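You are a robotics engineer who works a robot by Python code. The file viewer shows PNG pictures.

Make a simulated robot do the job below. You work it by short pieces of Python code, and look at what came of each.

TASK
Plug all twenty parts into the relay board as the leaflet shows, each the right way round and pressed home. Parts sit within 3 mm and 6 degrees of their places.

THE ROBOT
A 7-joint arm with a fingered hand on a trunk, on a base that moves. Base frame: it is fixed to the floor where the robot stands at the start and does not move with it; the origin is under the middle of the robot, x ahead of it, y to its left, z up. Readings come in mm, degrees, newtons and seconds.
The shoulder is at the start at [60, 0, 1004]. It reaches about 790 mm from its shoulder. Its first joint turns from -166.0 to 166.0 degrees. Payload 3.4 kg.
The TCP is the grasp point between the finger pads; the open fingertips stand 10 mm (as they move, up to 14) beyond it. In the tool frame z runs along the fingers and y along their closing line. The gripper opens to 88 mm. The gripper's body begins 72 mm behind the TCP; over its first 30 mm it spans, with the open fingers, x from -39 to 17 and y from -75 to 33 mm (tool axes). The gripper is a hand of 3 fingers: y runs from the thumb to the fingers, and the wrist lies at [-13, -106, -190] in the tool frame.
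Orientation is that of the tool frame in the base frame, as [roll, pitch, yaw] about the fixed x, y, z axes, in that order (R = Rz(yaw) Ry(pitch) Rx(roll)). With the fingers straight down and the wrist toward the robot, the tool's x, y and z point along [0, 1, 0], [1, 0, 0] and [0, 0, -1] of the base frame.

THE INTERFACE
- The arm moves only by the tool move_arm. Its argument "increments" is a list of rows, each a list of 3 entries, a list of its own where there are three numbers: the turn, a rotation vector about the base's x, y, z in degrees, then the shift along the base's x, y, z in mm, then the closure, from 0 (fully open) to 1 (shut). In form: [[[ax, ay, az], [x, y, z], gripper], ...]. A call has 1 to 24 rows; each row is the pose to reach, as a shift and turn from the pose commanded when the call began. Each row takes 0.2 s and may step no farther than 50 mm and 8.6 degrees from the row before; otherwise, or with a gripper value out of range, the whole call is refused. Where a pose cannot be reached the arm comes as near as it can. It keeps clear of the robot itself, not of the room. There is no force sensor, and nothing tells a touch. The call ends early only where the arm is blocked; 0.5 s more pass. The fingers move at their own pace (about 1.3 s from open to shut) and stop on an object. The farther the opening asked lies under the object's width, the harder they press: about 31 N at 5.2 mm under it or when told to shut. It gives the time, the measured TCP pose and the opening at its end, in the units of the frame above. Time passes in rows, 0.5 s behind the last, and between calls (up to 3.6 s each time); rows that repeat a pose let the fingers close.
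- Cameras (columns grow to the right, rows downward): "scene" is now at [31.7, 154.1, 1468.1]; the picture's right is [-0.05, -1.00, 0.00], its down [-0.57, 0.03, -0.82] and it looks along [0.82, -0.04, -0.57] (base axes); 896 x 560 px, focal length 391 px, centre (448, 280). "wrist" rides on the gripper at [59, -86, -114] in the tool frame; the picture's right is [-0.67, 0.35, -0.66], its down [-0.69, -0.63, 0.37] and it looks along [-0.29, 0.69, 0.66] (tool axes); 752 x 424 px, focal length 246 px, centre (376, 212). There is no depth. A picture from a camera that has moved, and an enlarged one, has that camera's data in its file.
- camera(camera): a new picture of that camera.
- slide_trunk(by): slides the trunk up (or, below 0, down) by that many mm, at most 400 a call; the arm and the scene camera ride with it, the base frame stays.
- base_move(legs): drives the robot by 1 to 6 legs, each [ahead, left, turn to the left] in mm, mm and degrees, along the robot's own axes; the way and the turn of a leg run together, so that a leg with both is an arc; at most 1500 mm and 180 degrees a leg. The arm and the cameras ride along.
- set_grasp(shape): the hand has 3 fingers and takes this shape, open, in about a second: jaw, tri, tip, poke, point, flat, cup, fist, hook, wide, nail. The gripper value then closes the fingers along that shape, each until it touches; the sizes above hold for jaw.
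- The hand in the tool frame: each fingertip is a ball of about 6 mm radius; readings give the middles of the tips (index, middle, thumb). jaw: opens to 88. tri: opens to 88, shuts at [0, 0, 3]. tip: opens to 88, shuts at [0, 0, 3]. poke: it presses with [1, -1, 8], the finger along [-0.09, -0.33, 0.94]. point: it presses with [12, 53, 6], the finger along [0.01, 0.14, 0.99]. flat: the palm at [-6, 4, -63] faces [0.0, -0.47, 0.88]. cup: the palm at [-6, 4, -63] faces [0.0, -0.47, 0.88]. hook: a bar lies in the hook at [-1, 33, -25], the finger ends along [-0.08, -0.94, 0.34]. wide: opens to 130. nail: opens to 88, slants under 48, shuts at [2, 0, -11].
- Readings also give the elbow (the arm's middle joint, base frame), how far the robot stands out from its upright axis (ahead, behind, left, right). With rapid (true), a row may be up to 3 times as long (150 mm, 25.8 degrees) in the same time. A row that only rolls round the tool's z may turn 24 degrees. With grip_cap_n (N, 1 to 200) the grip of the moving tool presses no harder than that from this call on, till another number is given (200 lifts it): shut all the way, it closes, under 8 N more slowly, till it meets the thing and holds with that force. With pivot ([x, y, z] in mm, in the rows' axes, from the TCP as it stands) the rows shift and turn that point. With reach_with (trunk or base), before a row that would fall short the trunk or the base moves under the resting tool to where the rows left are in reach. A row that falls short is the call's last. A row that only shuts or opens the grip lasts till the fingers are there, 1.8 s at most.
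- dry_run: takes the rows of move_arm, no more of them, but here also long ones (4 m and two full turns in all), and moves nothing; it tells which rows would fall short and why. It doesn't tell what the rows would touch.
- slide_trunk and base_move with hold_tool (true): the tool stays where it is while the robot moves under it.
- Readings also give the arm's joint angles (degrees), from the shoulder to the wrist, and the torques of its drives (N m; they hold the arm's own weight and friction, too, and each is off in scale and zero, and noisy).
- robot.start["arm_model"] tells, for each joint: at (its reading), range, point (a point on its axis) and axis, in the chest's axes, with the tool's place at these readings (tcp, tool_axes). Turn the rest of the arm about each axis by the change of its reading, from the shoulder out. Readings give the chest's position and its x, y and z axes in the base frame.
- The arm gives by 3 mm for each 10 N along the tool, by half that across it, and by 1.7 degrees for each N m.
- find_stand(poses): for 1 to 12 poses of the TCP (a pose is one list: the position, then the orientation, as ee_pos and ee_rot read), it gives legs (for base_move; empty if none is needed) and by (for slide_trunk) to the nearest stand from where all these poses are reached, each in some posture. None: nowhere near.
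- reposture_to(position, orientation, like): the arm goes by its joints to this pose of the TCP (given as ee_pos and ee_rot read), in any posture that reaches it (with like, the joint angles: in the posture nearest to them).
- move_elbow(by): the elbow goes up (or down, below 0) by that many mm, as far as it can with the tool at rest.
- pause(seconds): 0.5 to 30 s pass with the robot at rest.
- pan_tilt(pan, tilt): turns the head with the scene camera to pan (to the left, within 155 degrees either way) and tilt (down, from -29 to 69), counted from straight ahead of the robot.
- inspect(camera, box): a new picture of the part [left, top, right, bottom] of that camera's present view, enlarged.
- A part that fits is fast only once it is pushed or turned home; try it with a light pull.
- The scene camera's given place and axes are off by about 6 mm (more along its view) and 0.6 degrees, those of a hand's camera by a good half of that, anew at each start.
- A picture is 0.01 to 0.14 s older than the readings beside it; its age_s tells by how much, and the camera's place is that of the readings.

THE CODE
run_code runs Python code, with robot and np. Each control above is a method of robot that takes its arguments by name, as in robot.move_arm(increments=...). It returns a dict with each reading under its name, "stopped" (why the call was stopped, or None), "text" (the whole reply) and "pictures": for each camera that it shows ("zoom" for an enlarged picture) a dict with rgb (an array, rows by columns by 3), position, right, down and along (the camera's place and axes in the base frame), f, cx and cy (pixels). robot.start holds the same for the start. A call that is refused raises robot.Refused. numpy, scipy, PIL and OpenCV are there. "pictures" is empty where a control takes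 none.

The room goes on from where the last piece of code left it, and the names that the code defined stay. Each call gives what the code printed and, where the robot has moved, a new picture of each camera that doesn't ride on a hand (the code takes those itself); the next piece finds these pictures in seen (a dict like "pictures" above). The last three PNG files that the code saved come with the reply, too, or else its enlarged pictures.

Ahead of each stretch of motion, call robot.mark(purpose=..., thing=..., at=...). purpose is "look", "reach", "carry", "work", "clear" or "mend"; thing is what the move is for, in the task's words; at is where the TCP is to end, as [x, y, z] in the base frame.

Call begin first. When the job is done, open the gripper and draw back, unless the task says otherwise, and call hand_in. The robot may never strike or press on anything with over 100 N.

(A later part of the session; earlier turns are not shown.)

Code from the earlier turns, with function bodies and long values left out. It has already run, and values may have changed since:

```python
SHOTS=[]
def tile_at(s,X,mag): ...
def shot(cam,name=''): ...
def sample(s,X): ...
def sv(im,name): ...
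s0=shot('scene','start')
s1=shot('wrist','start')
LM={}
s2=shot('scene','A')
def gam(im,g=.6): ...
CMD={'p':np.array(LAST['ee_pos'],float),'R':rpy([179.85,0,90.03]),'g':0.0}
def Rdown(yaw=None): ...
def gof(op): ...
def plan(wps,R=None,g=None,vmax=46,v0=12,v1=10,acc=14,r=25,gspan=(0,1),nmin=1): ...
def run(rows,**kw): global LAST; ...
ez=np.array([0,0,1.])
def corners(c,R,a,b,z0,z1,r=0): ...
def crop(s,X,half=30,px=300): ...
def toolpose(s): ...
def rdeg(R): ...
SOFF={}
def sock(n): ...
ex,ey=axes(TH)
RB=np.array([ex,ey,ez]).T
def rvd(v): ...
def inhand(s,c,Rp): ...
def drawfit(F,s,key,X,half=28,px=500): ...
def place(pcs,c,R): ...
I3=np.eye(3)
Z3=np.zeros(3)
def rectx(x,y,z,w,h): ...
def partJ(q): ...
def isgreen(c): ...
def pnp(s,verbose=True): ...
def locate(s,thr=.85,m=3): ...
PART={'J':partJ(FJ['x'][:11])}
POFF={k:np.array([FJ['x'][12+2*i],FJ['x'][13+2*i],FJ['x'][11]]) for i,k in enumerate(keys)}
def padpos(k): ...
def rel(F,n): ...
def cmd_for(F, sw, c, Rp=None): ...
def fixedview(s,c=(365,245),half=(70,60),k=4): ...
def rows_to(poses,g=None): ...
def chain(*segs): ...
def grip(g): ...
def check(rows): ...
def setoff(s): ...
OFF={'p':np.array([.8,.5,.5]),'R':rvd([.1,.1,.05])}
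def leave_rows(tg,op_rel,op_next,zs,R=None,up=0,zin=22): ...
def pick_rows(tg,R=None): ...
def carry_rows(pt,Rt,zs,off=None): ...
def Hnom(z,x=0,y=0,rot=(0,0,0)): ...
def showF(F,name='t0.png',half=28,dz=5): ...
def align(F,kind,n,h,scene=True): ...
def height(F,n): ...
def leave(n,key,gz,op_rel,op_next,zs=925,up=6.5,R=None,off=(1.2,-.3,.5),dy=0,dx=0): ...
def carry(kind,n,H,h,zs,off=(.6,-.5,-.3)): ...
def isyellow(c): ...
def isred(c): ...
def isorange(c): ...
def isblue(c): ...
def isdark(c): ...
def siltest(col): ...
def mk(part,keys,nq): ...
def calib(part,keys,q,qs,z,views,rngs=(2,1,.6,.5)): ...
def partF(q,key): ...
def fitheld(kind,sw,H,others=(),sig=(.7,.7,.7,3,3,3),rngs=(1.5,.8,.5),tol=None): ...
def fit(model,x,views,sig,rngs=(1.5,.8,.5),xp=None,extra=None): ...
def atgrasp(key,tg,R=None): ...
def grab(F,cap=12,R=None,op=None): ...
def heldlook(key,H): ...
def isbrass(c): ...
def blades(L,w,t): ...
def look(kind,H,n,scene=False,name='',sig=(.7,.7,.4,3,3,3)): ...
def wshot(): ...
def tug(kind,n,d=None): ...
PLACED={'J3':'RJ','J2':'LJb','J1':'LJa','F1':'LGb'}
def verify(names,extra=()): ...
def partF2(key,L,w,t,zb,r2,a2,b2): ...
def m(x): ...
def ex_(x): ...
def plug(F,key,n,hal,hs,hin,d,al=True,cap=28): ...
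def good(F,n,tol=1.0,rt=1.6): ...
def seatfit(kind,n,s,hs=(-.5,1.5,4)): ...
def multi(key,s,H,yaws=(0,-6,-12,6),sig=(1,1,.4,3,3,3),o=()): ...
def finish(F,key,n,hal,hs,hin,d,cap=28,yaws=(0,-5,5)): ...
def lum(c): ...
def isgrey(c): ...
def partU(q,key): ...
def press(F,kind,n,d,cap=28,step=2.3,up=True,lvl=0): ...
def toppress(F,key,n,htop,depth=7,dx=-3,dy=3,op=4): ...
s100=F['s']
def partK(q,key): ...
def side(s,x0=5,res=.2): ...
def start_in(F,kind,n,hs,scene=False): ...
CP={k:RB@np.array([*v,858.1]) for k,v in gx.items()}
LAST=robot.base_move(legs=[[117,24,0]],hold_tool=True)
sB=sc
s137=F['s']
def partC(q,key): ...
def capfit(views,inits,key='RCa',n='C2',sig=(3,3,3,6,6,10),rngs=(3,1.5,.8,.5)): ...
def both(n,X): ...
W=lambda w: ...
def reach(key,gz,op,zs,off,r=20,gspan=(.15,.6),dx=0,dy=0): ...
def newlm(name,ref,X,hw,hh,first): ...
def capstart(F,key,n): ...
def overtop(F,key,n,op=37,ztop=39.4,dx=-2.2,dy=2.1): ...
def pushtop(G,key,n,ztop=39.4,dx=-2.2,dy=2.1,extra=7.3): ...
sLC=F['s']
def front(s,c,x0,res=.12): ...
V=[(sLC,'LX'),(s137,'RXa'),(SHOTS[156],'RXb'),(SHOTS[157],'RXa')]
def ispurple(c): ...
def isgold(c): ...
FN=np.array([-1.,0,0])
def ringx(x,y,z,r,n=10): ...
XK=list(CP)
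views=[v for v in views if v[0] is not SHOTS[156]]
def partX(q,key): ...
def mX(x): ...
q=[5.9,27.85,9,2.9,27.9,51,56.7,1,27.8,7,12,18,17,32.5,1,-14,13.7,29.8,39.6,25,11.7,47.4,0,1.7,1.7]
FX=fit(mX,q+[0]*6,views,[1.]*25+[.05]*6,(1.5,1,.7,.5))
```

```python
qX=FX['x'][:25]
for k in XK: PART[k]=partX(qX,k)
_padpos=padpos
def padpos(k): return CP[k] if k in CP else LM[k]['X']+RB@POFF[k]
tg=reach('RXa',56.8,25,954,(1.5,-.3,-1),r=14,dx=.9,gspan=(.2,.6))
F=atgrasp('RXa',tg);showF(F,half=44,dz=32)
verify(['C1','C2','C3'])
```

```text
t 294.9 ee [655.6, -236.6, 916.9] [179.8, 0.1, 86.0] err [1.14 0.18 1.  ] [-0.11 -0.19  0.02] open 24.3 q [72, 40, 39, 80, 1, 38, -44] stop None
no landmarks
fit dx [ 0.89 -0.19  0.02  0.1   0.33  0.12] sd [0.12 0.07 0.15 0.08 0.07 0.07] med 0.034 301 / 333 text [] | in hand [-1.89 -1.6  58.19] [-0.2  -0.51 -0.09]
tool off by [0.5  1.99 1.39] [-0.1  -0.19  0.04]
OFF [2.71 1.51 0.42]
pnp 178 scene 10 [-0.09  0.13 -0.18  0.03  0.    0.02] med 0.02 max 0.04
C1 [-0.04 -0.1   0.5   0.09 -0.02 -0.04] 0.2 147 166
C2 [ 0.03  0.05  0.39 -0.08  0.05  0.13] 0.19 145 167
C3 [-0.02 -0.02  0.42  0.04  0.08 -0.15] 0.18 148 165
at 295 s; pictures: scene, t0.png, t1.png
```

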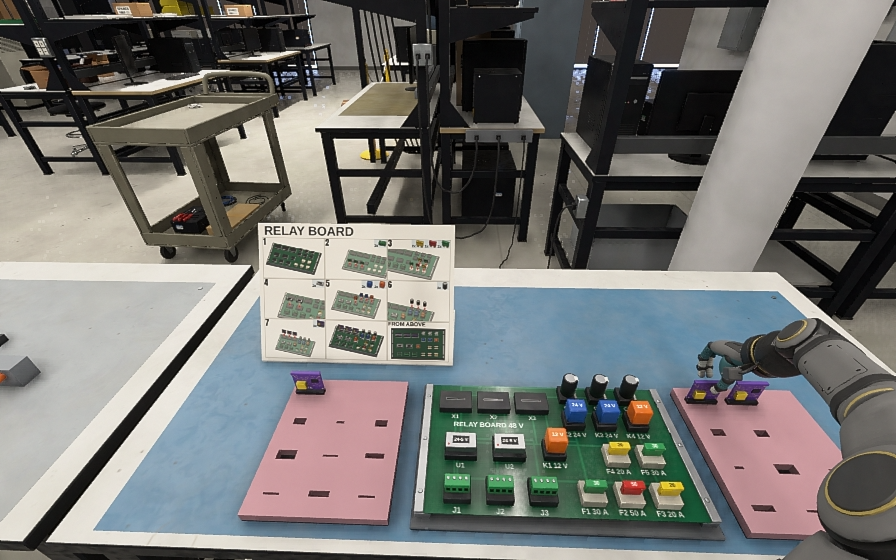

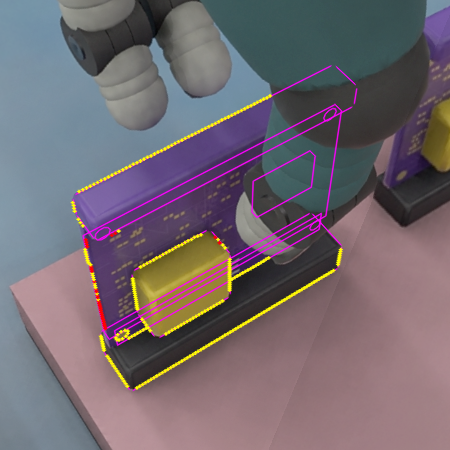

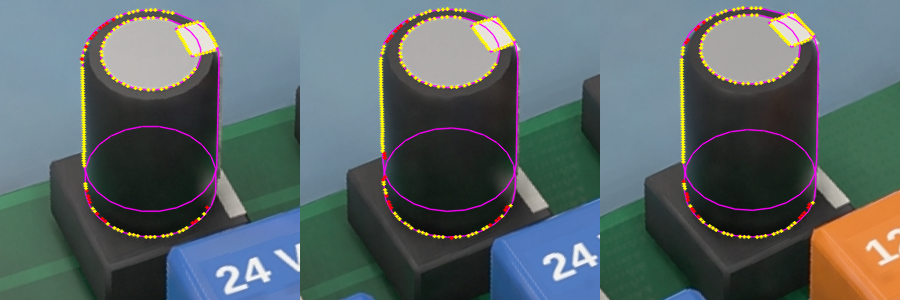

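```python
G=fitheld('RXa',F['s'],F['H'],sig=(1.5,1.5,1.5,.2,.2,1));F['want']=G['c']+56.8*ez+.9*ex
p=toolpose(F['s'])[0];print(RB.T@(p-F['want']));F['want']=F['want']+.2*(p-F['want'])
grab(F,cap=8,op=19)
sw=wshot();tile_at(sw,sw['ee']-30*ez+5*ey,3.2)
F=multi('RXa',sw,Hnom(56.8,0,-.9),yaws=(0,-4,4),sig=(1.5,1.5,1,3,3,3));showF(F,half=44,dz=32)
```

```text
fit dx [ 0.15 -0.07 -0.19  0.03  0.08  0.01] sd [0.17 0.08 0.23 0.08 0.09 0.07] med 0.032 307 / 333 text [] | in hand [-1.93 -1.52 58.38] [-0.23 -0.6  -0.1 ]
[0.43 2.03 1.58]
t 296.8 ee [656.2, -238.0, 913.2] [-179.6, 0.1, 85.9] err [ 2.19  0.38 -1.44] [-0.19  0.22 -0.04] open 4.7 q [72, 40, 38, 79, 1, 39, -44] stop None
[[5.1, 5.0, 3.3], [-8.7, 6.8, 2.8], [-0.2, -10.0, 1.3]]
no landmarks
fit dx [ 0.43 -0.11 -0.53 -0.05  0.21 -0.03] sd [0.23 0.1  0.29 0.14 0.13 0.12] med 0.08 189 / 245 text [] | in hand [ 0.81 -0.96 58.02] [-1.63 -3.82 -1.23]
at 297 s; pictures: scene, t0.png
```

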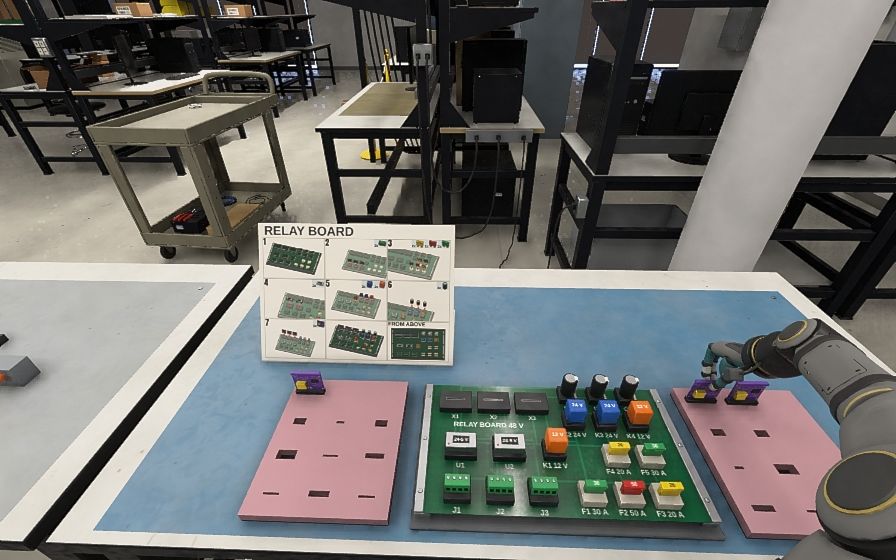

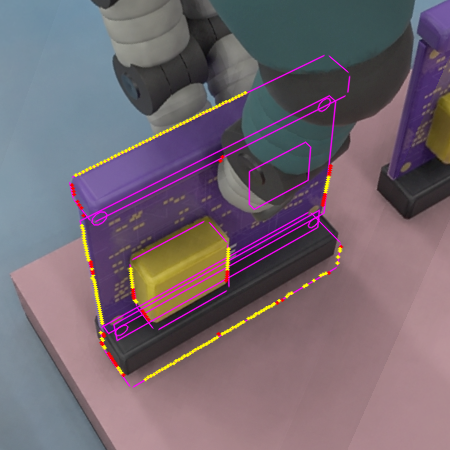

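```python
for k in XK: PART[k][0]['test']=lambda i,o:lum(i)<70 and i[0]<1.22*i[1]+4 and not ispurple(i) and not ispurple(o) and np.linalg.norm(i-o)>8
sc=shot('scene');tile_at(sc,CP['RXa']+30*ez,6);tile_at(sc,sock('U1'),3.5);locate(sc)
import io,contextlib
def multi2(key,s,H,o=(),rots=((0,0,0),),sig=(1.2,1.2,1,3,3,3)):
    best=None;piv=np.array([0,0,3.])
    for r in rots:
        Q=(Rdown().T@RB)@rvd(r)@(Rdown().T@RB).T
        try:
            with contextlib.redirect_stdout(io.StringIO()): G=fitheld(key,s,(piv+Q@(H[0]-piv),Q@H[1]),o,sig=sig)
        except Exception as e: continue
        sc_=G['inl']-(G['n']-G['inl'])*.5
        if best is None or sc_>best[0]+2: best=(sc_,G)
    G=best[1];G=fitheld(key,s,G['H'],o,sig=sig);G['s']=s;G['o']=list(o);return G
F=multi2('RXa',sw,Hnom(56.3,0,-1.5),[sc],[(0,b,0) for b in(0,-3,3,-6)])
print('vs pad',RB.T@(F['c']-CP['RXa']),RB.T@rdeg(F['R']@RB.T));showF(F,half=44,dz=32)
```

```text
pnp 180 scene 21 [-0.05  0.16 -0.14  0.05  0.02  0.01] med 0.01 max 0.03
fit dx [-0.07  0.05  0.08  0.01 -0.03  0.  ] sd [0.07 0.05 0.07 0.06 0.05 0.04] med 0.084 623 / 786 text [] | in hand [ 1.89 -0.75 51.47] [-1.45  1.56 -1.36]
vs pad [-0.26  1.79  3.  ] [ 1.34 -1.23  1.29]
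at 297 s; pictures: t0.png
```

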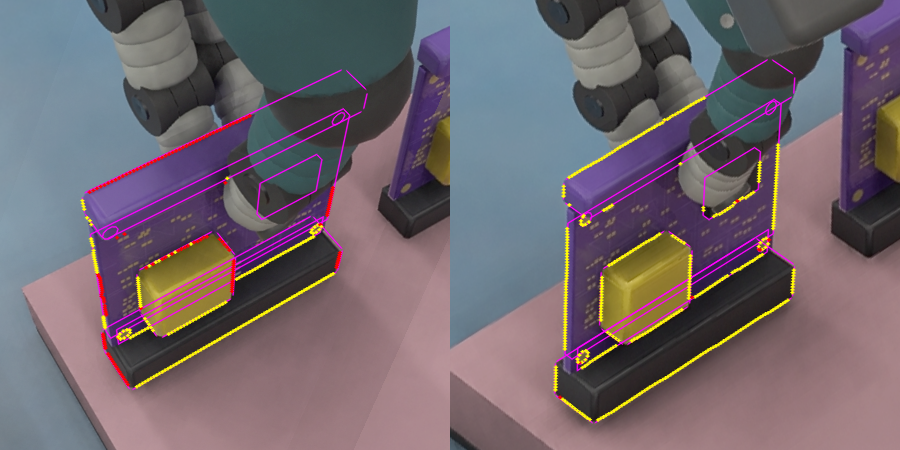

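```python
F=multi2('RXa',sw,F['H'],[],[(0,0,0)],sig=(1.5,1.5,1.5,3,3,3));im=drawfit(F,sw,'p',F['c']+32*ez,44,450)
def look(kind,H,n,scene=False,name='',sig=(.7,.7,.4,3,3,3)):
    s=shot('wrist',name);p,R=toolpose(s)
    if kind in CP: tile_at(s,p-[0,0,30]+6*ey,3.4)
    else: tile_at(s,p-[0,0,11]+5*ey,4)
    tile_at(s,p-[0,0,30]+60*ey,2);tile_at(s,p-[0,0,30]-50*ey-20*ex,2.5)
    if kind in CP: tile_at(s,p-[0,0,70]+20*ey-60*ex,2.2)
    locate(s);o=[]
    if scene:
        sc=shot('scene',name);tile_at(sc,p-[0,0,25 if kind in CP else 0],6);tile_at(sc,sock('U1'),3.5);locate(sc);o=[sc]
    if kind in CP: F=multi2(kind,s,H,o,[(0,0,0),(0,2.5,0),(0,-2.5,0),(0,0,4),(0,0,-4),(2.5,0,0),(-2.5,0,0)])
    else: F=fitheld(kind,s,H,o,sig=sig)
    rel(F,n);F['s']=s;F['o']=o
    return F
if F['inl']>.75*F['n']:
    F=carry('RXa','X2',F['H'],17,994,off=(1.6,.6,-.4))
sv(np.hstack([im]+[drawfit(F,s,'p',F['c']+24*ez,48,450) for s in(F['s'],*F['o'])]),'t0.png')
```

```text
fit dx [ 0.05 -0.01 -0.06 -0.01  0.02 -0.01] sd [0.14 0.07 0.19 0.08 0.07 0.07] med 0.042 337 / 369 text [] | in hand [ 1.3   0.25 53.62] [-1.34  1.34 -1.24]
t 300.9 ee [660.7, 160.8, 948.2] [-178.7, 1.3, 85.0] err [ 1.17  2.72 -0.92] [0.11 0.07 0.2 ] open 3.9 q [46, 7, 58, 115, -34, 30, 40] stop None
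[[5.9, 4.2, 3.2], [-8.7, 4.7, 1.5], [3.1, -7.0, 0.8]]
pnp 181 wrist 8 [-0.73  0.75  0.04  0.54  0.63  0.53] med 0.02 max 0.06
pnp 182 scene 19 [-0.05  0.06 -0.15  0.05  0.02  0.03] med 0.02 max 0.03
fit dx [-0.09  0.1   1.26 -1.15  1.17  1.63] sd [0.13 0.04 0.15 0.1  0.07 0.11] med 0.113 337 / 452 text [] | in hand [-5.46 -4.25 48.13] [ 7.75 -2.82 -3.3 ]
vs X2 pos [-4.06 -5.   21.51] rot [-8.99  4.09  2.35]
at 301 s; pictures: scene, t0.png
```

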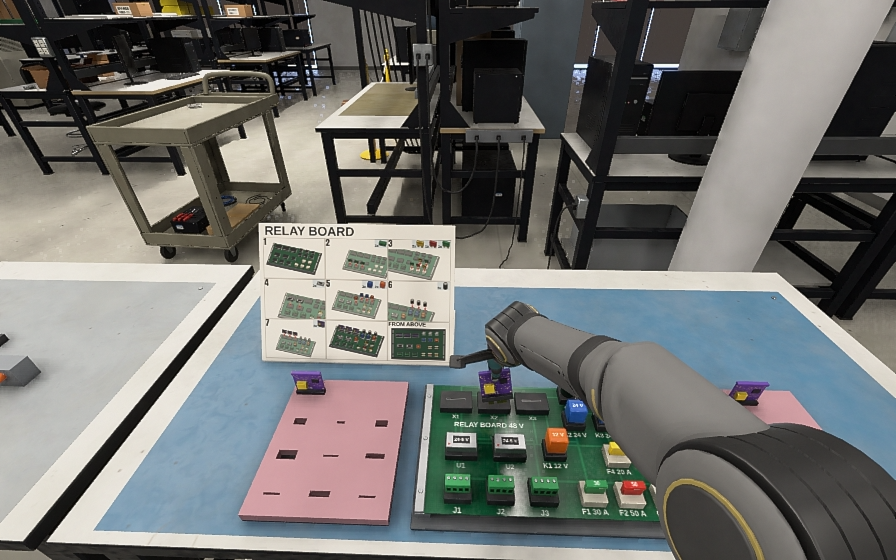

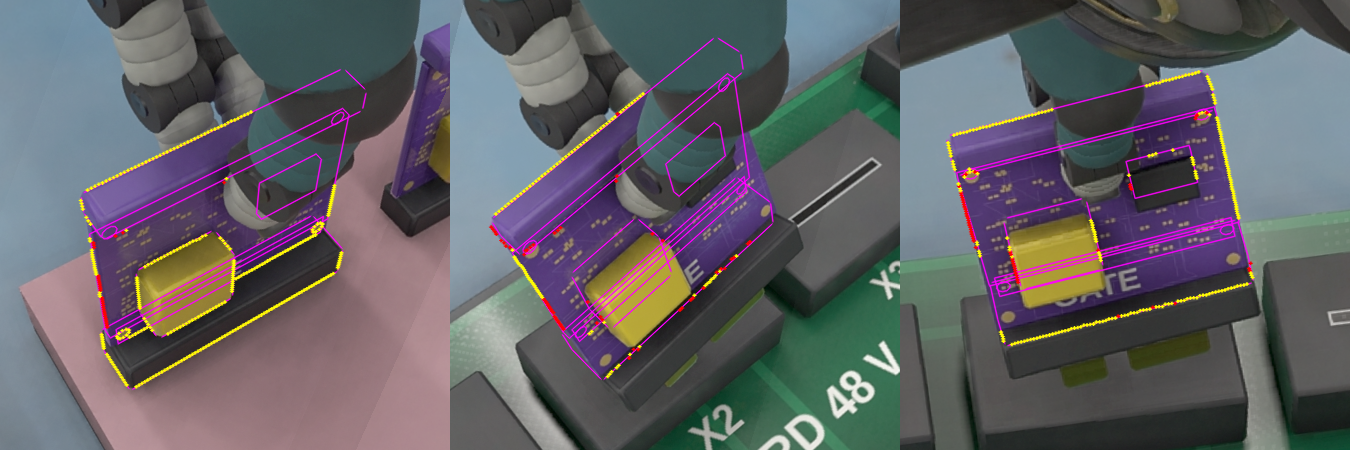

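```python
def cardshots():
    s=shot('wrist');p,R=toolpose(s);tile_at(s,p-[0,0,32]+4*ey-5*ex,3.2);tile_at(s,p-[0,0,30]+60*ey,2);tile_at(s,p-[0,0,70]+20*ey-60*ex,2.2);locate(s)
    sc=shot('scene');tile_at(sc,p-[0,0,28],6);tile_at(sc,sock('U1'),3.5);locate(sc);return s,sc
sw,sc=cardshots()
F=multi2('RXa',sw,Hnom(52,0,-1.5),[sc],[(a,b,c) for a in(-8,-11) for b in(10,13,16,19) for c in(0,3)],sig=(2,2,2,4,4,4));rel(F,'X2');showF(F,half=48,dz=24)
```

```text
pnp 183 wrist 8 [-0.91  0.69 -0.11  0.55  0.58  0.53] med 0.03 max 0.04
pnp 184 scene 19 [-0.05  0.07 -0.16  0.04  0.02  0.04] med 0.01 max 0.03
fit dx [-0.  0.  0.  0.  0.  0.] sd [0.05 0.02 0.06 0.07 0.06 0.06] med 0.058 869 / 900 text [] | in hand [ -5.42 -15.89  47.3 ] [  7.2  -17.49  -3.59]
vs X2 pos [-15.68  -4.73  22.58] rot [-8.3  18.77  2.48]
at 301 s; pictures: t0.png
```

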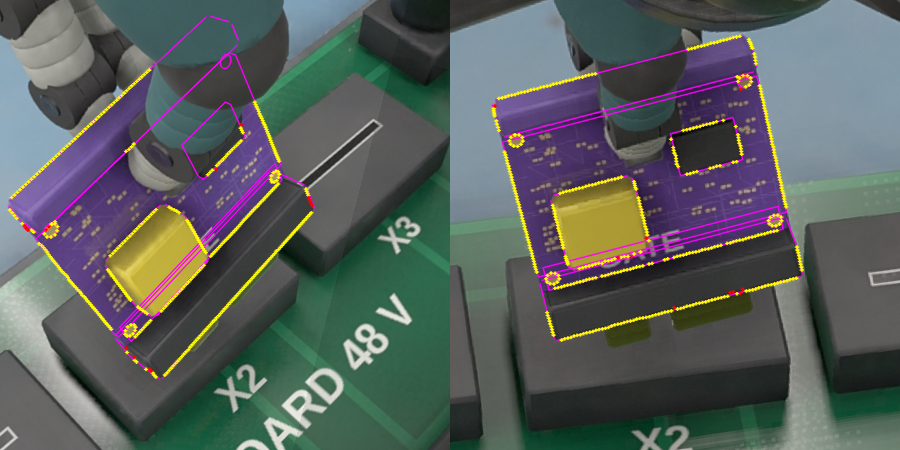

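```python
def isolive(c): return c[1]>1.5*c[2]+3 and c[0]>1.3*c[2]+2 and c[0]>.72*c[1]
def tabs(q):
    xo,L,a0,a1,b0,b1=q
    return [dict(P=corners(np.array([xo,(u+v)/2,0]),I3,.8,abs(u-v)/2,-L,-4,.3),r=.3,trim=1.2,gmin=.4,test=lambda i,o:isolive(i) and not isolive(o),use=lambda i,j:not(i%2 and j%2)) for u,v in((a0,a1),(b0,b1))]
G=fit(lambda x:{'p':place(tabs(x),F['c'],F['R'])},[0,11,16,6,1,-16],[(sw,'p'),(sc,'p')],[1,2,2,2,2,2],(2.5,1.5,.8,.5));print(G['x'],G['sd'],G['inl'],G['n'])
sv(np.hstack([drawfit(G,s,'p',F['c']-5*ez,30,500) for s in(sw,sc)]),'t0.png');qT=G['x']
pc,Rc_=cmd_for(F,sw,sock('X2')+17*ez);print(pc,rdeg(Rc_@Rdown().T))
rows=plan([pc],R=Rc_,nmin=5);print(robot.dry_run(increments=rows)['text'])
```

```text
[  0.13   9.04  16.89   6.91   1.75 -16.09] [0.15 0.13 0.15 0.13 0.21 0.15] 51 59
[659.06 155.34 946.87] [  5.93 -17.87  -3.84]
every row is in reach
fingertips at the last pose, as now bent (base frame): [[666.0, 161.0, 945.0], [665.0, 146.0, 944.0], [654.0, 159.0, 943.0]]
at 301 s; pictures: scene, t0.png
```

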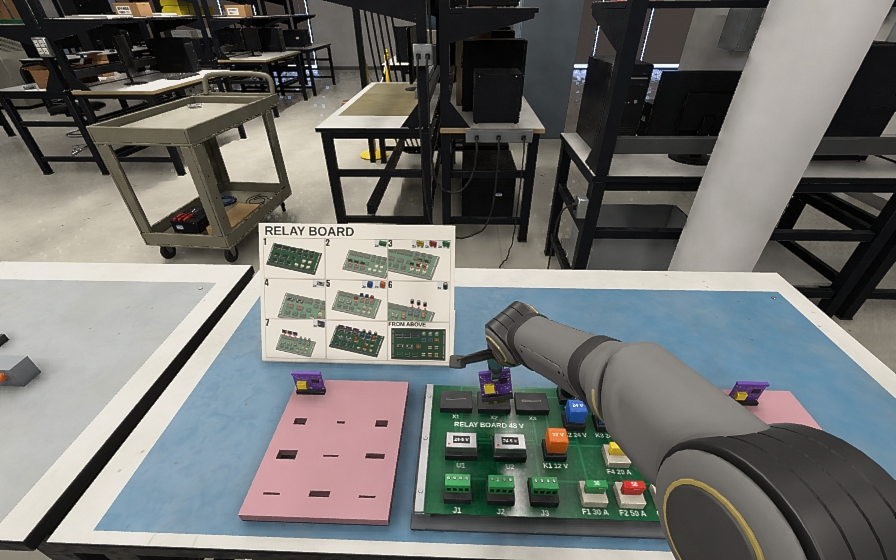

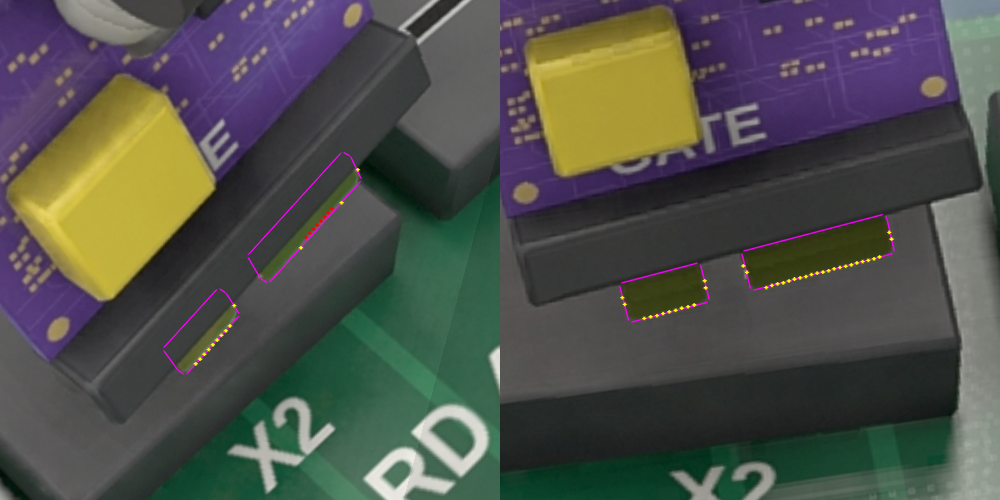

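```python
for n in('X1','X2','X3'): SOFF[n]=SOFF[n]-[0,.5]
pc,Rc_=cmd_for(F,sw,sock('X2')+15*ez)
robot.mark(purpose='carry',thing='card to X2',at=pc.tolist())
run(plan([pc],R=Rc_,nmin=5));print(LAST['fingertips'])
ROTS=[(0,0,0),(0,3,0),(0,-3,0),(3,0,0),(-3,0,0),(0,0,4),(0,0,-4),(0,-6,0),(0,6,0)]
def cardlook(key,H,n,rots=ROTS):
    sw,sc=cardshots();F=multi2(key,sw,H,[sc],rots[:1])
    if F['inl']<.88*F['n'] or F['n']<330:
        G=multi2(key,sw,H,[sc],rots)
        if G['inl']>F['inl']: F=G
    rel(F,n);return F
F=cardlook('RXa',F['H'],'X2');showF(F,half=48,dz=24)
```

```text
t 302.7 ee [660.5, 156.4, 943.5] [162.8, -7.6, 83.4] err [ 1.47  1.56 -1.37] [-0.02  0.06  0.1 ] open 2.9 q [73, -15, 77, 133, -49, -6, 72] stop None
[[3.8, 4.1, 2.8], [-8.7, 4.7, 1.5], [0.9, -7.0, 2.0]]
pnp 185 wrist 7 [ 0.14 -0.19 -1.46 -0.02  0.82  0.67] med 0.03 max 0.04
pnp 186 scene 10 [-0.07  0.1  -0.25  0.04 -0.01  0.03] med 0.02 max 0.03
fit dx [ 0.  0. -0. -0.  0. -0.] sd [0.08 0.03 0.08 0.06 0.06 0.07] med 0.037 565 / 612 text [] | in hand [ -5.81 -14.08  47.64] [  6.64 -15.63  -3.23]
vs X2 pos [ 1.22 -1.65 14.79] rot [ 0.5  -1.64 -0.46]
at 303 s; pictures: scene, t0.png
```

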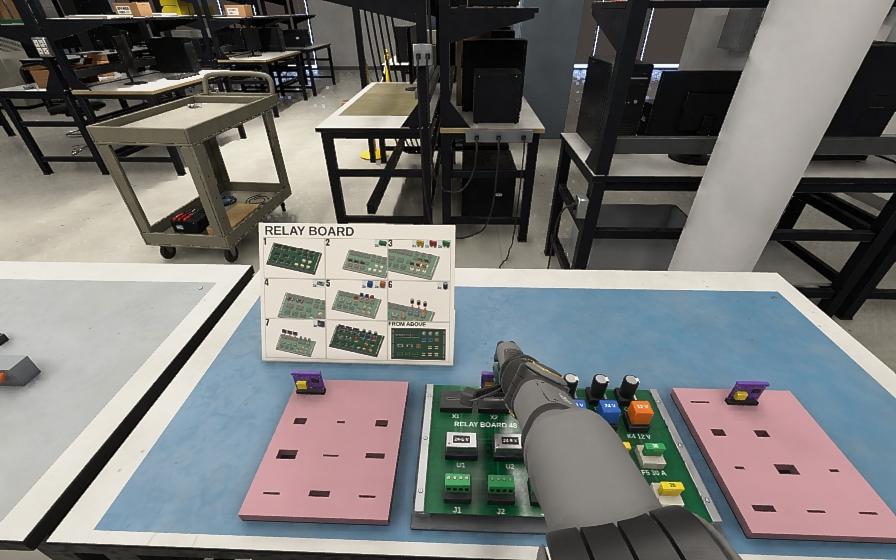

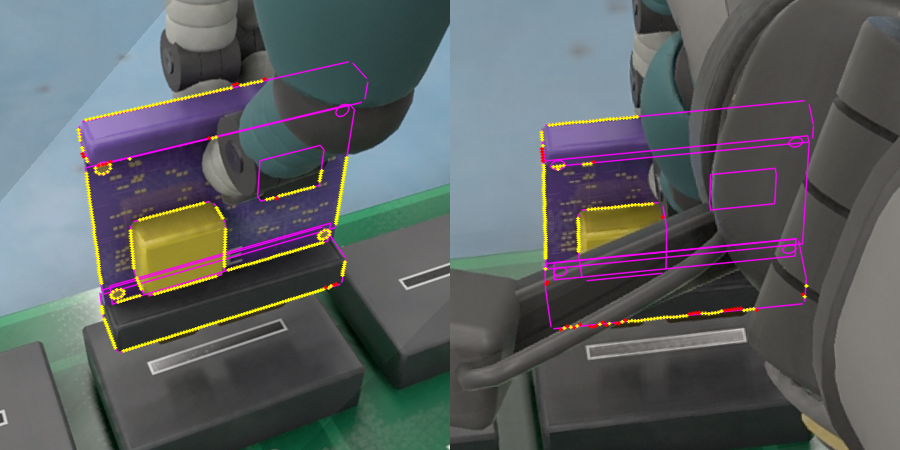

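```python
def cardalign(F,key,n,h,k=.85):
    d=F['c']-sock(n);d[2]=0
    pc,Rc_=cmd_for(F,F['s'],sock(n)+h*ez+(1-k)*d);rows=plan([pc],R=Rc_,nmin=2);check(rows);run(rows);print(LAST['fingertips'])
    return cardlook(key,F['H'],n)
F=cardalign(F,'RXa','X2',11.8);showF(F,half=48,dz=24)
```

```text
t 304.0 ee [661.6, 157.8, 941.0] [164.5, -7.0, 83.7] err [ 2.04  1.15 -0.89] [-0.03  0.14  0.15] open 2.9 q [73, -12, 78, 132, -50, -3, 71] stop None
[[3.8, 4.1, 2.8], [-8.7, 4.7, 1.5], [0.9, -7.0, 2.0]]
pnp 187 wrist 7 [-1.26  0.16 -0.92  0.49  0.56 -0.58] med 0.03 max 0.05
pnp 188 scene 12 [-0.03  0.04 -0.19  0.04 -0.01  0.08] med 0.02 max 0.04
fit dx [ 0. -0. -0. -0.  0. -0.] sd [0.09 0.03 0.09 0.06 0.06 0.07] med 0.043 557 / 600 text [] | in hand [ -5.74 -14.02  47.7 ] [  6.53 -15.59  -3.2 ]
vs X2 pos [ 0.43 -0.5  12.2 ] rot [ 0.02 -0.05 -0.12]
at 304 s; pictures: scene, t0.png
```

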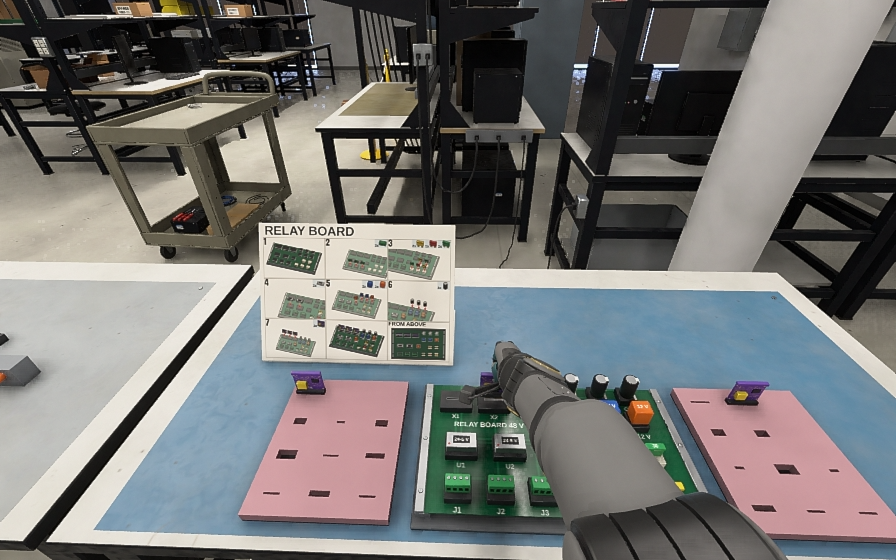

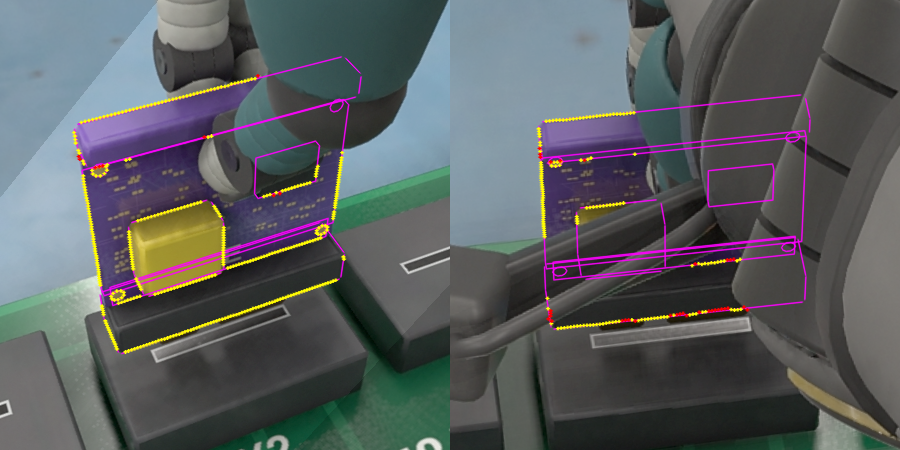

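```python
def cardstart(F,key,n,hs):
    robot.mark(purpose='work',thing=f'card into {n}',at=cmd_for(F,F['s'],sock(n))[0].tolist())
    h0=height(F,n);hs=[min(hs[0],h0-.2)]+[h for h in hs[1:] if h<h0-1.2]
    run(rows_to([cmd_for(F,F['s'],sock(n)+h*ez) for h in hs]));print(LAST['fingertips'],LAST['joint torques'])
    return cardlook(key,(F['H'][0]-[0,0,.6],F['H'][1]),n)
F=cardstart(F,'RXa','X2',(11.2,9.8,8,6,4,2.5));showF(F,half=48,dz=24)
```

```text
t 305.5 ee [660.2, 157.8, 933.3] [164.4, -7.0, 83.7] err [0.99 0.61 1.11] [-0.03 -0.01  0.02] open 3.1 q [79, -14, 84, 132, -48, -6, 71] stop None
[[3.8, 4.1, 2.8], [-9.3, 5.3, 3.5], [0.4, -4.5, 1.1]] [0.1, 0.57, -0.46, -2.01, 0.01, 0.06, -0.02]
pnp 189 wrist 7 [ 0.65  2.3  -0.75  0.41  0.28  1.35] med 0.01 max 0.04
pnp 190 scene 10 [-0.1   0.12 -0.28  0.05  0.   -0.01] med 0.02 max 0.04
fit dx [-0.23 -0.    0.19 -0.18 -1.28 -0.75] sd [0.09 0.03 0.08 0.06 0.07 0.07] med 0.049 512 / 589 text [] | in hand [ -5.34 -13.37  45.64] [  5.75 -16.51  -3.25]
fit dx [-0.    0.    0.01  0.    0.    0.01] sd [0.09 0.03 0.08 0.06 0.07 0.07] med 0.049 515 / 591 text [] | in hand [ -5.34 -13.37  45.64] [  5.75 -16.51  -3.26]
vs X2 pos [-0.1   0.13  6.81] rot [0.93 0.66 0.13]
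at 306 s; pictures: scene, t0.png
```

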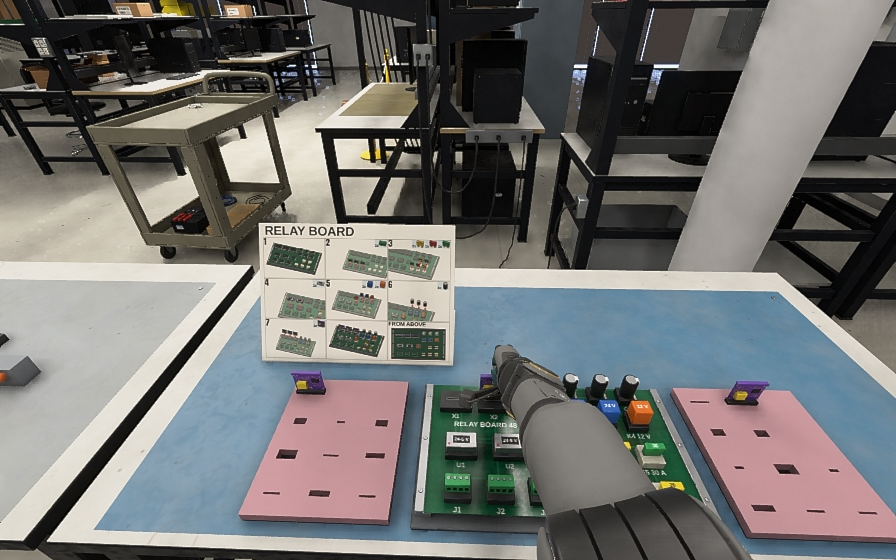

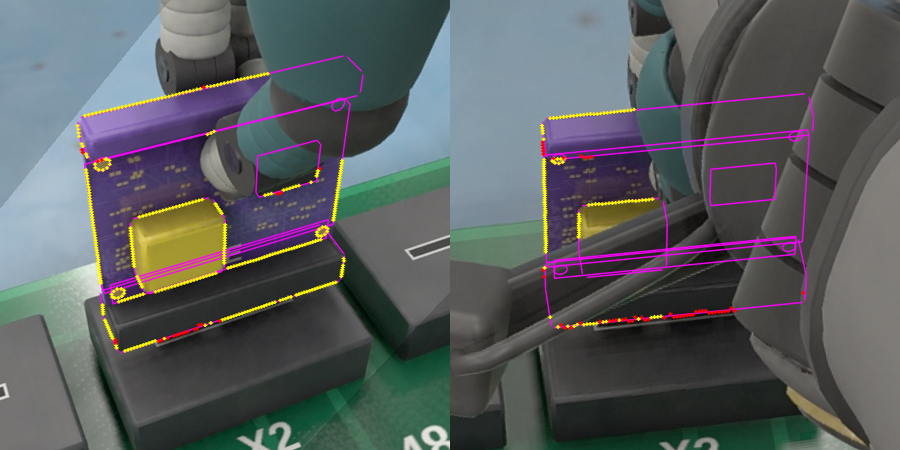

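```python
def cardpress(F,key,n,d,cap,step=2.2):
    p0=CMD['p'].copy();k=int(np.ceil(d/step));p=toolpose(F['s'])[0]
    lev=F['R'][:,2]*(p[2]-3-F['c'][2]);sh=-np.r_[lev[:2],0]*.6
    run(rows_to([(p0-h*ez+sh*min(1,h/4),CMD['R']) for h in np.r_[.3,np.linspace(0,d,k+1)[1:]]]),grip_cap_n=cap);print(LAST['fingertips'],LAST['joint torques'])
    return cardseat(key,n,height(F,n))
def cardseat(key,n,h0):
    sw,sc=cardshots();best=None
    for h in sorted({-.2,max(0,h0-4.5),max(0,h0-2.2),max(0,h0)}):
        try:
            with contextlib.redirect_stdout(io.StringIO()): G=fitheld(key,sw,inhand(sw,sock(n)+h*ez,RB),[sc],sig=(1.5,1.5,2,2,2,2),rngs=(2,1.2,.7,.5))
        except Exception: continue
        if best is None or G['inl']>best['inl']: best=G
    best['s']=sw;best['o']=[sc];print('seat',best['inl'],'/',best['n'],'in hand',best['H'][0]);rel(best,n);return best
F=cardpress(F,'RXa','X2',6.5,22);showF(F,half=48,dz=24)
```

```text
t 306.7 ee [660.1, 158.7, 929.5] [164.4, -7.0, 83.5] err [1.17 1.05 3.81] [-0.03 -0.01 -0.18] open 2.0 q [82, -15, 87, 133, -47, -7, 71] stop None
[[3.8, 4.1, 2.8], [-7.1, 5.1, 3.3], [-0.2, -4.2, -0.5]] [-0.13, 1.09, 0.96, 0.8, -0.18, 0.52, -0.08]
pnp 191 wrist 7 [-0.15  0.58  1.5  -0.08  0.41  1.05] med 0.02 max 0.04
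pnp 192 scene 9 [-0.01  0.06 -0.24  0.03  0.    0.01] med 0.01 max 0.02
seat 495 / 604 in hand [ -5.06 -12.93  44.31]
vs X2 pos [-0.    0.15  4.57] rot [0.75 1.35 0.09]
at 307 s; pictures: scene, t0.png
```

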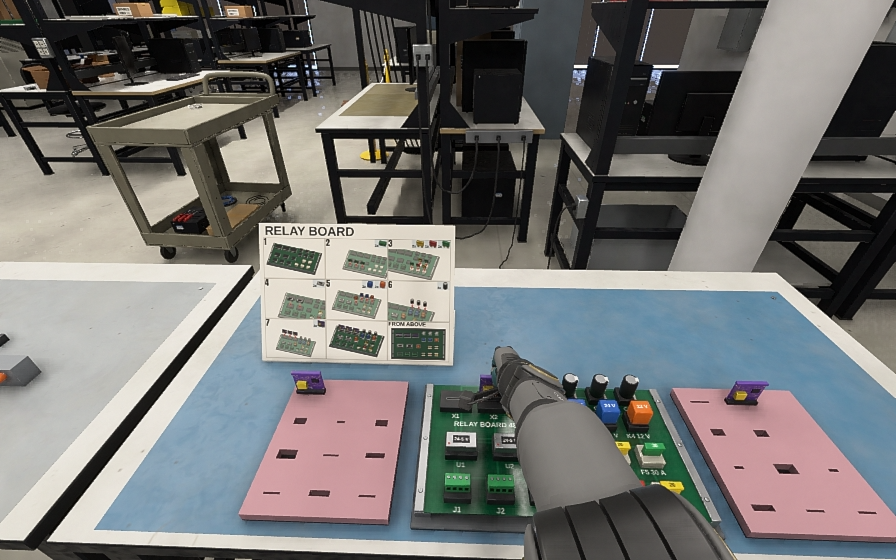

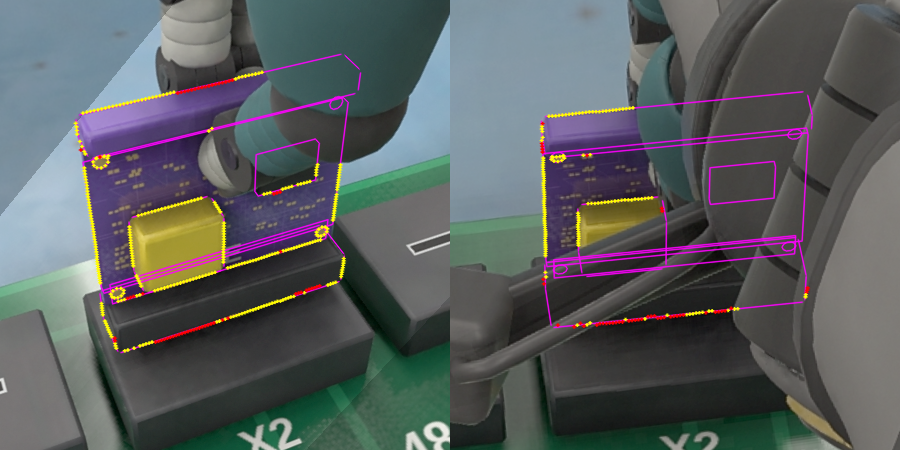

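```python
F=cardpress(F,'RXa','X2',9,30);showF(F,half=48,dz=24)
```

```text
t 308.4 ee [660.8, 157.2, 924.1] [164.0, -7.1, 83.6] err [ 2.46 -0.83  7.41] [ 0.03 -0.41 -0.13] open 1.9 q [85, -17, 90, 133, -46, -9, 71] stop None
[[5.0, 3.7, 2.8], [-5.0, 5.2, 2.9], [0.3, -2.7, -0.1]] [-1.0, 1.11, 2.14, 2.74, -0.45, 0.69, -0.11]
pnp 193 wrist 7 [-0.94  1.25 -2.56  1.06  0.78 -0.31] med 0.02 max 0.04
pnp 194 scene 9 [ 0.06  0.15 -0.09  0.02  0.01  0.01] med 0.01 max 0.03
seat 472 / 539 in hand [ -5.05 -12.01  43.39]
vs X2 pos [ 0.03  0.21 -0.04] rot [-0.05  0.81  0.06]
at 308 s; pictures: scene, t0.png
```

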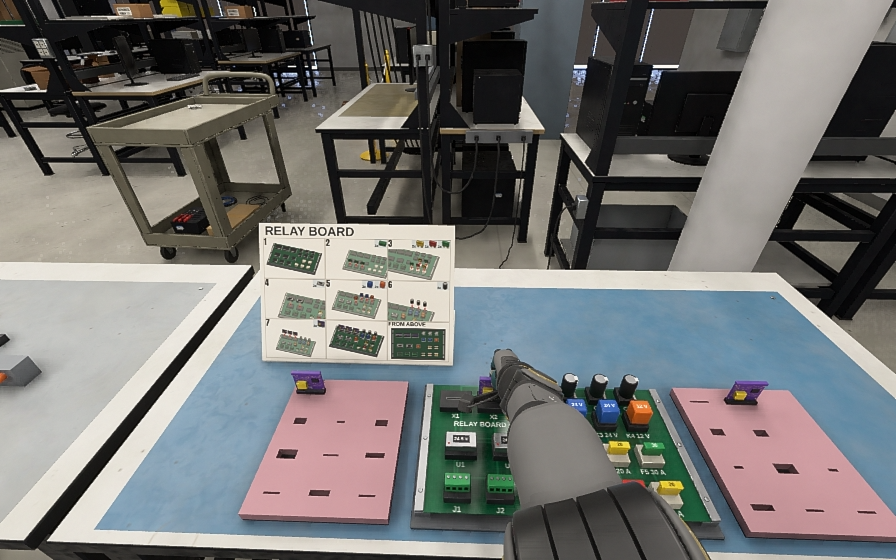

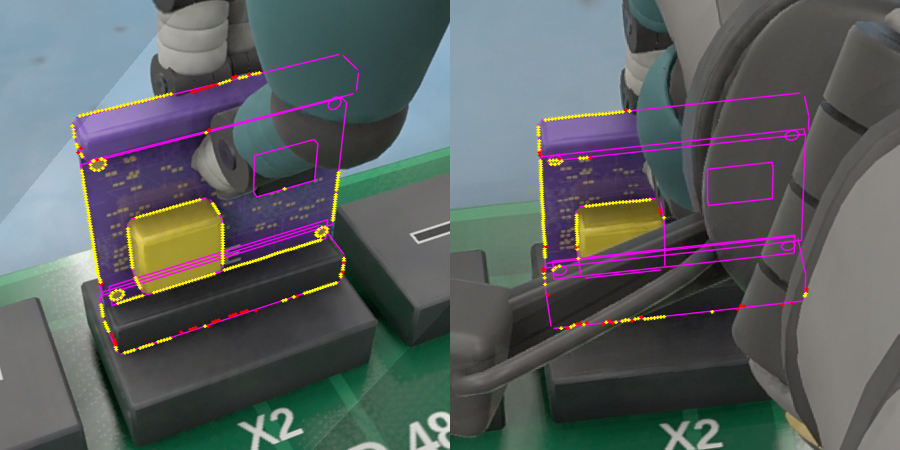

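```python
p0=CMD['p'].copy();d=LAST['ee_pos'][2]-p0[2]+3.2
robot.mark(purpose='work',thing='light pull on the card in X2',at=(p0+d*ez).tolist())
run(rows_to([(p0+h*d*ez,CMD['R']) for h in(.4,.75,1)]));print(LAST['joint torques'])
F=cardseat('RXa','X2',0)
def atcard(key,gz):
    s=shot('wrist','at '+key);p=toolpose(s)[0];tile_at(s,p-[0,0,32]+4*ey,3.2);tile_at(s,p-[0,0,30]+60*ey,2);locate(s)
    G=fitheld(key,s,inhand(s,CP[key],RB),sig=(1.5,1.5,1.5,.2,.2,.5),rngs=(2,1.2,.7,.5));G=fitheld(key,s,G['H'],sig=(1.5,1.5,1.5,.2,.2,.5))
    G['s']=s;G['o']=[];G['want']=G['c']+gz*ez+1.4*ex;G['what']='card';setoff(s);print('tool off by',RB.T@(toolpose(s)[0]-G['want']),'OFF',OFF['p']);return G
if height(F,'X2')<.4:
    PLACED['X2']='RXa'
    robot.mark(purpose='clear',thing='card in X2',at=(CMD['p']+30*ez).tolist())
    run(chain(grip(gof(30))))
    OFF['p']=np.array([2.3,.7,-.3]);tg=CP['RXb']+58*ez+1.4*ex;t=tg-OFF['p']
    rows=chain(lambda:rows_to([(CMD['p']+h*ez,CMD['R']) for h in(8,22)]),lambda:plan([np.r_[CMD['p'][:2],966],np.r_[t[:2],958],t],R=Rdown(),g=gof(24),v0=16,v1=6,acc=12,r=20));check(rows)
    robot.mark(purpose='reach',thing='card on the right pad',at=tg.tolist())
    run(rows);F=atcard('RXb',58);showF(F,half=44,dz=32);verify(['X2'])
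```

```text
t 309.3 ee [660.8, 158.3, 925.8] [164.6, -6.9, 83.5] err [ 2.46  0.27 -1.5 ] [-0.11  0.2  -0.16] open 0.9 q [83, -16, 88, 133, -47, -7, 71] stop None
[-1.59, 1.8, -1.07, -5.43, 0.19, -0.74, 0.12]
pnp 195 wrist 7 [-1.53 -0.74  0.58 -0.12  1.24  0.51] med 0.03 max 0.06
pnp 196 scene 9 [-0.04  0.08 -0.17  0.02  0.    0.01] med 0.01 max 0.02
seat 477 / 531 in hand [ -5.11 -12.25  44.93]
vs X2 pos [-0.03  0.18 -0.08] rot [-0.13  0.52  0.07]
t 310.7 ee [660.0, 159.3, 925.6] [164.5, -6.9, 83.7] err [ 1.66  1.27 -1.7 ] [-0.12  0.1   0.03] open 28.9 q [83, -16, 87, 133, -47, -7, 71] stop None
t 314.9 ee [650.3, -312.8, 916.0] [-179.9, -0.2, 86.2] err [ 1.33 -0.16 -0.4 ] [0.21 0.09 0.17] open 24.3 q [32, 56, -44, 55, 71, 67, -74] stop None
no landmarks
fit dx [ 0.42  0.91 -1.5   0.31  0.43  0.1 ] sd [0.18 0.08 0.24 0.08 0.09 0.07] med 0.038 321 / 335 text [] | in hand [ 0.1  -0.36 58.21] [ 0.01 -0.3   0.13]
fit dx [ 0.2  -0.1  -0.25  0.07  0.1   0.02] sd [0.17 0.07 0.23 0.08 0.09 0.07] med 0.037 322 / 339 text [] | in hand [ 0.06 -0.26 58.46] [-0.05 -0.4   0.11]
tool off by [-1.01 -0.4   0.46] OFF [ 1.46  1.53 -1.59]
pnp 198 scene 11 [ 0.01  0.15 -0.03  0.02  0.01 -0.01] med 0.01 max 0.04
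X2 [-0.16  0.09  0.04 -0.21  0.25 -0.07] 0.18 458 490
at 315 s; pictures: scene, t0.png, t1.png
```

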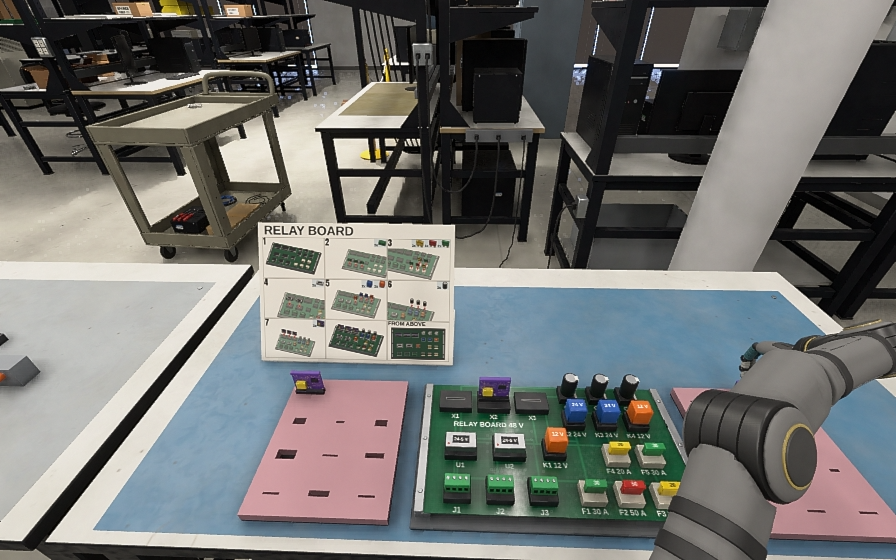

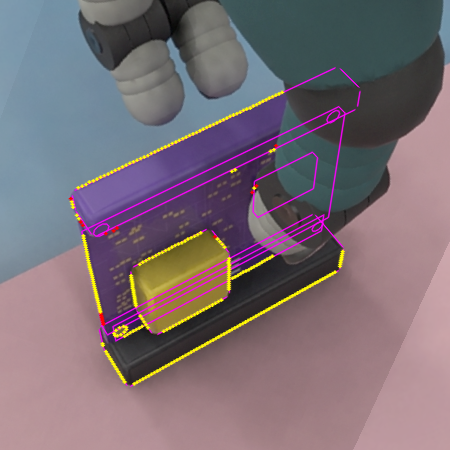

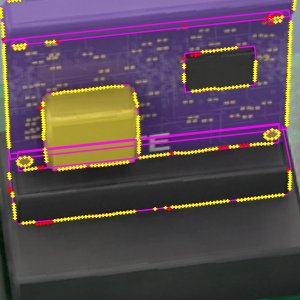

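```python
robot.mark(purpose='reach',thing='card on the right pad',at=list(LAST['ee_pos']))
run(chain(grip(1.0)),grip_cap_n=8);print(LAST['fingertips'])
sw=shot('wrist');tile_at(sw,sw['ee']-32*ez+4*ey,3.2)
F=multi2('RXb',sw,F['H'],[],[(0,0,0),(0,-2,0),(0,2,0)],sig=(1.5,1.5,2,3,3,3));showF(F,half=44,dz=32)
```

```text
t 316.4 ee [650.1, -313.0, 915.6] [-179.9, -0.1, 86.2] err [ 1.13 -0.36 -0.8 ] [0.11 0.09 0.17] open 2.8 q [32, 56, -44, 55, 71, 67, -74] stop None
[[5.1, 8.0, 4.5], [-9.5, 8.8, 2.6], [0.5, -8.4, 3.1]]
fit dx [ 0.   -0.01 -0.    0.02  0.    0.01] sd [0.12 0.07 0.17 0.09 0.07 0.07] med 0.04 359 / 382 text [] | in hand [ 0.04 -0.67 57.75] [-0.05 -1.56 -1.96]
at 316 s; pictures: scene, t0.png
```

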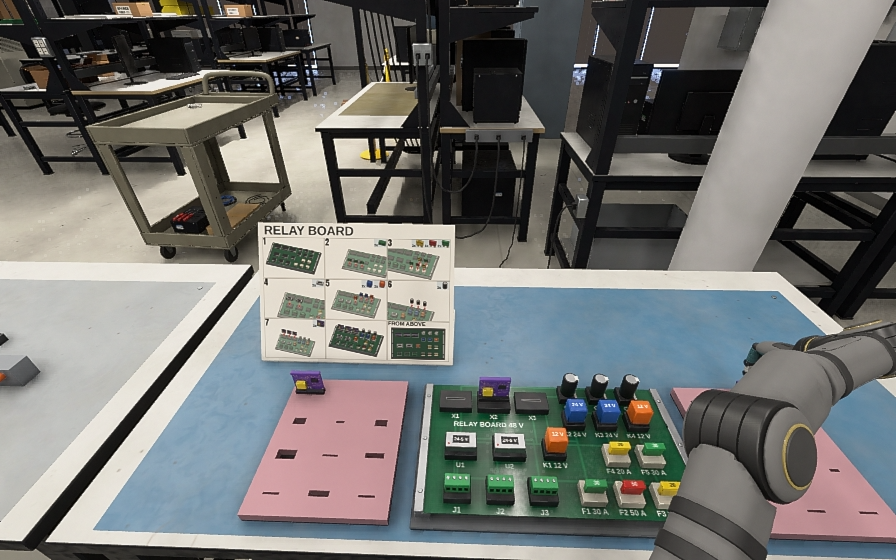

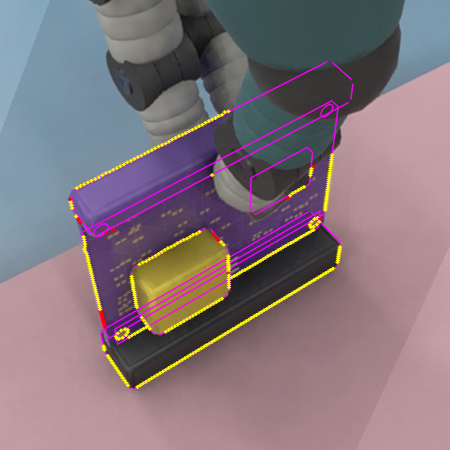

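```python
p0=CMD['p'].copy()
robot.mark(purpose='carry',thing='card to X3',at=(p0+28*ez).tolist())
run(rows_to([(p0+h*ez,CMD['R']) for h in(4,11,20,28)]));print(LAST['fingertips'])
def heldcard(key,H):
    sw=shot('wrist');tile_at(sw,sw['ee']-32*ez+4*ey,3.2)
    F=multi2(key,sw,H,[],[(0,0,0)],sig=(1.5,1.5,2,3,3,3))
    if F['inl']<.88*F['n'] or F['n']<300: F=multi2(key,sw,H,[],[(a,b,0) for a in(0,-4,4,-8) for b in(0,-4,4,8,12,16)],sig=(1.5,1.5,2,3,3,3))
    return F
F=heldcard('RXb',F['H']);showF(F,half=46,dz=28)
```

```text
t 317.7 ee [650.7, -313.1, 943.1] [-179.9, -0.1, 86.2] err [ 1.73 -0.46 -1.3 ] [0.11 0.09 0.17] open 2.4 q [33, 55, -44, 51, 70, 70, -70] stop None
[[4.5, 7.4, 4.7], [-10.4, 8.4, 3.9], [0.5, -8.4, 3.1]]
fit dx [ 0. -0. -0. -0.  0. -0.] sd [0.11 0.06 0.16 0.09 0.07 0.07] med 0.038 379 / 388 text [] | in hand [-1.63 -1.22 57.69] [ 1.47 -2.12 -1.23]
at 318 s; pictures: scene, t0.png
```

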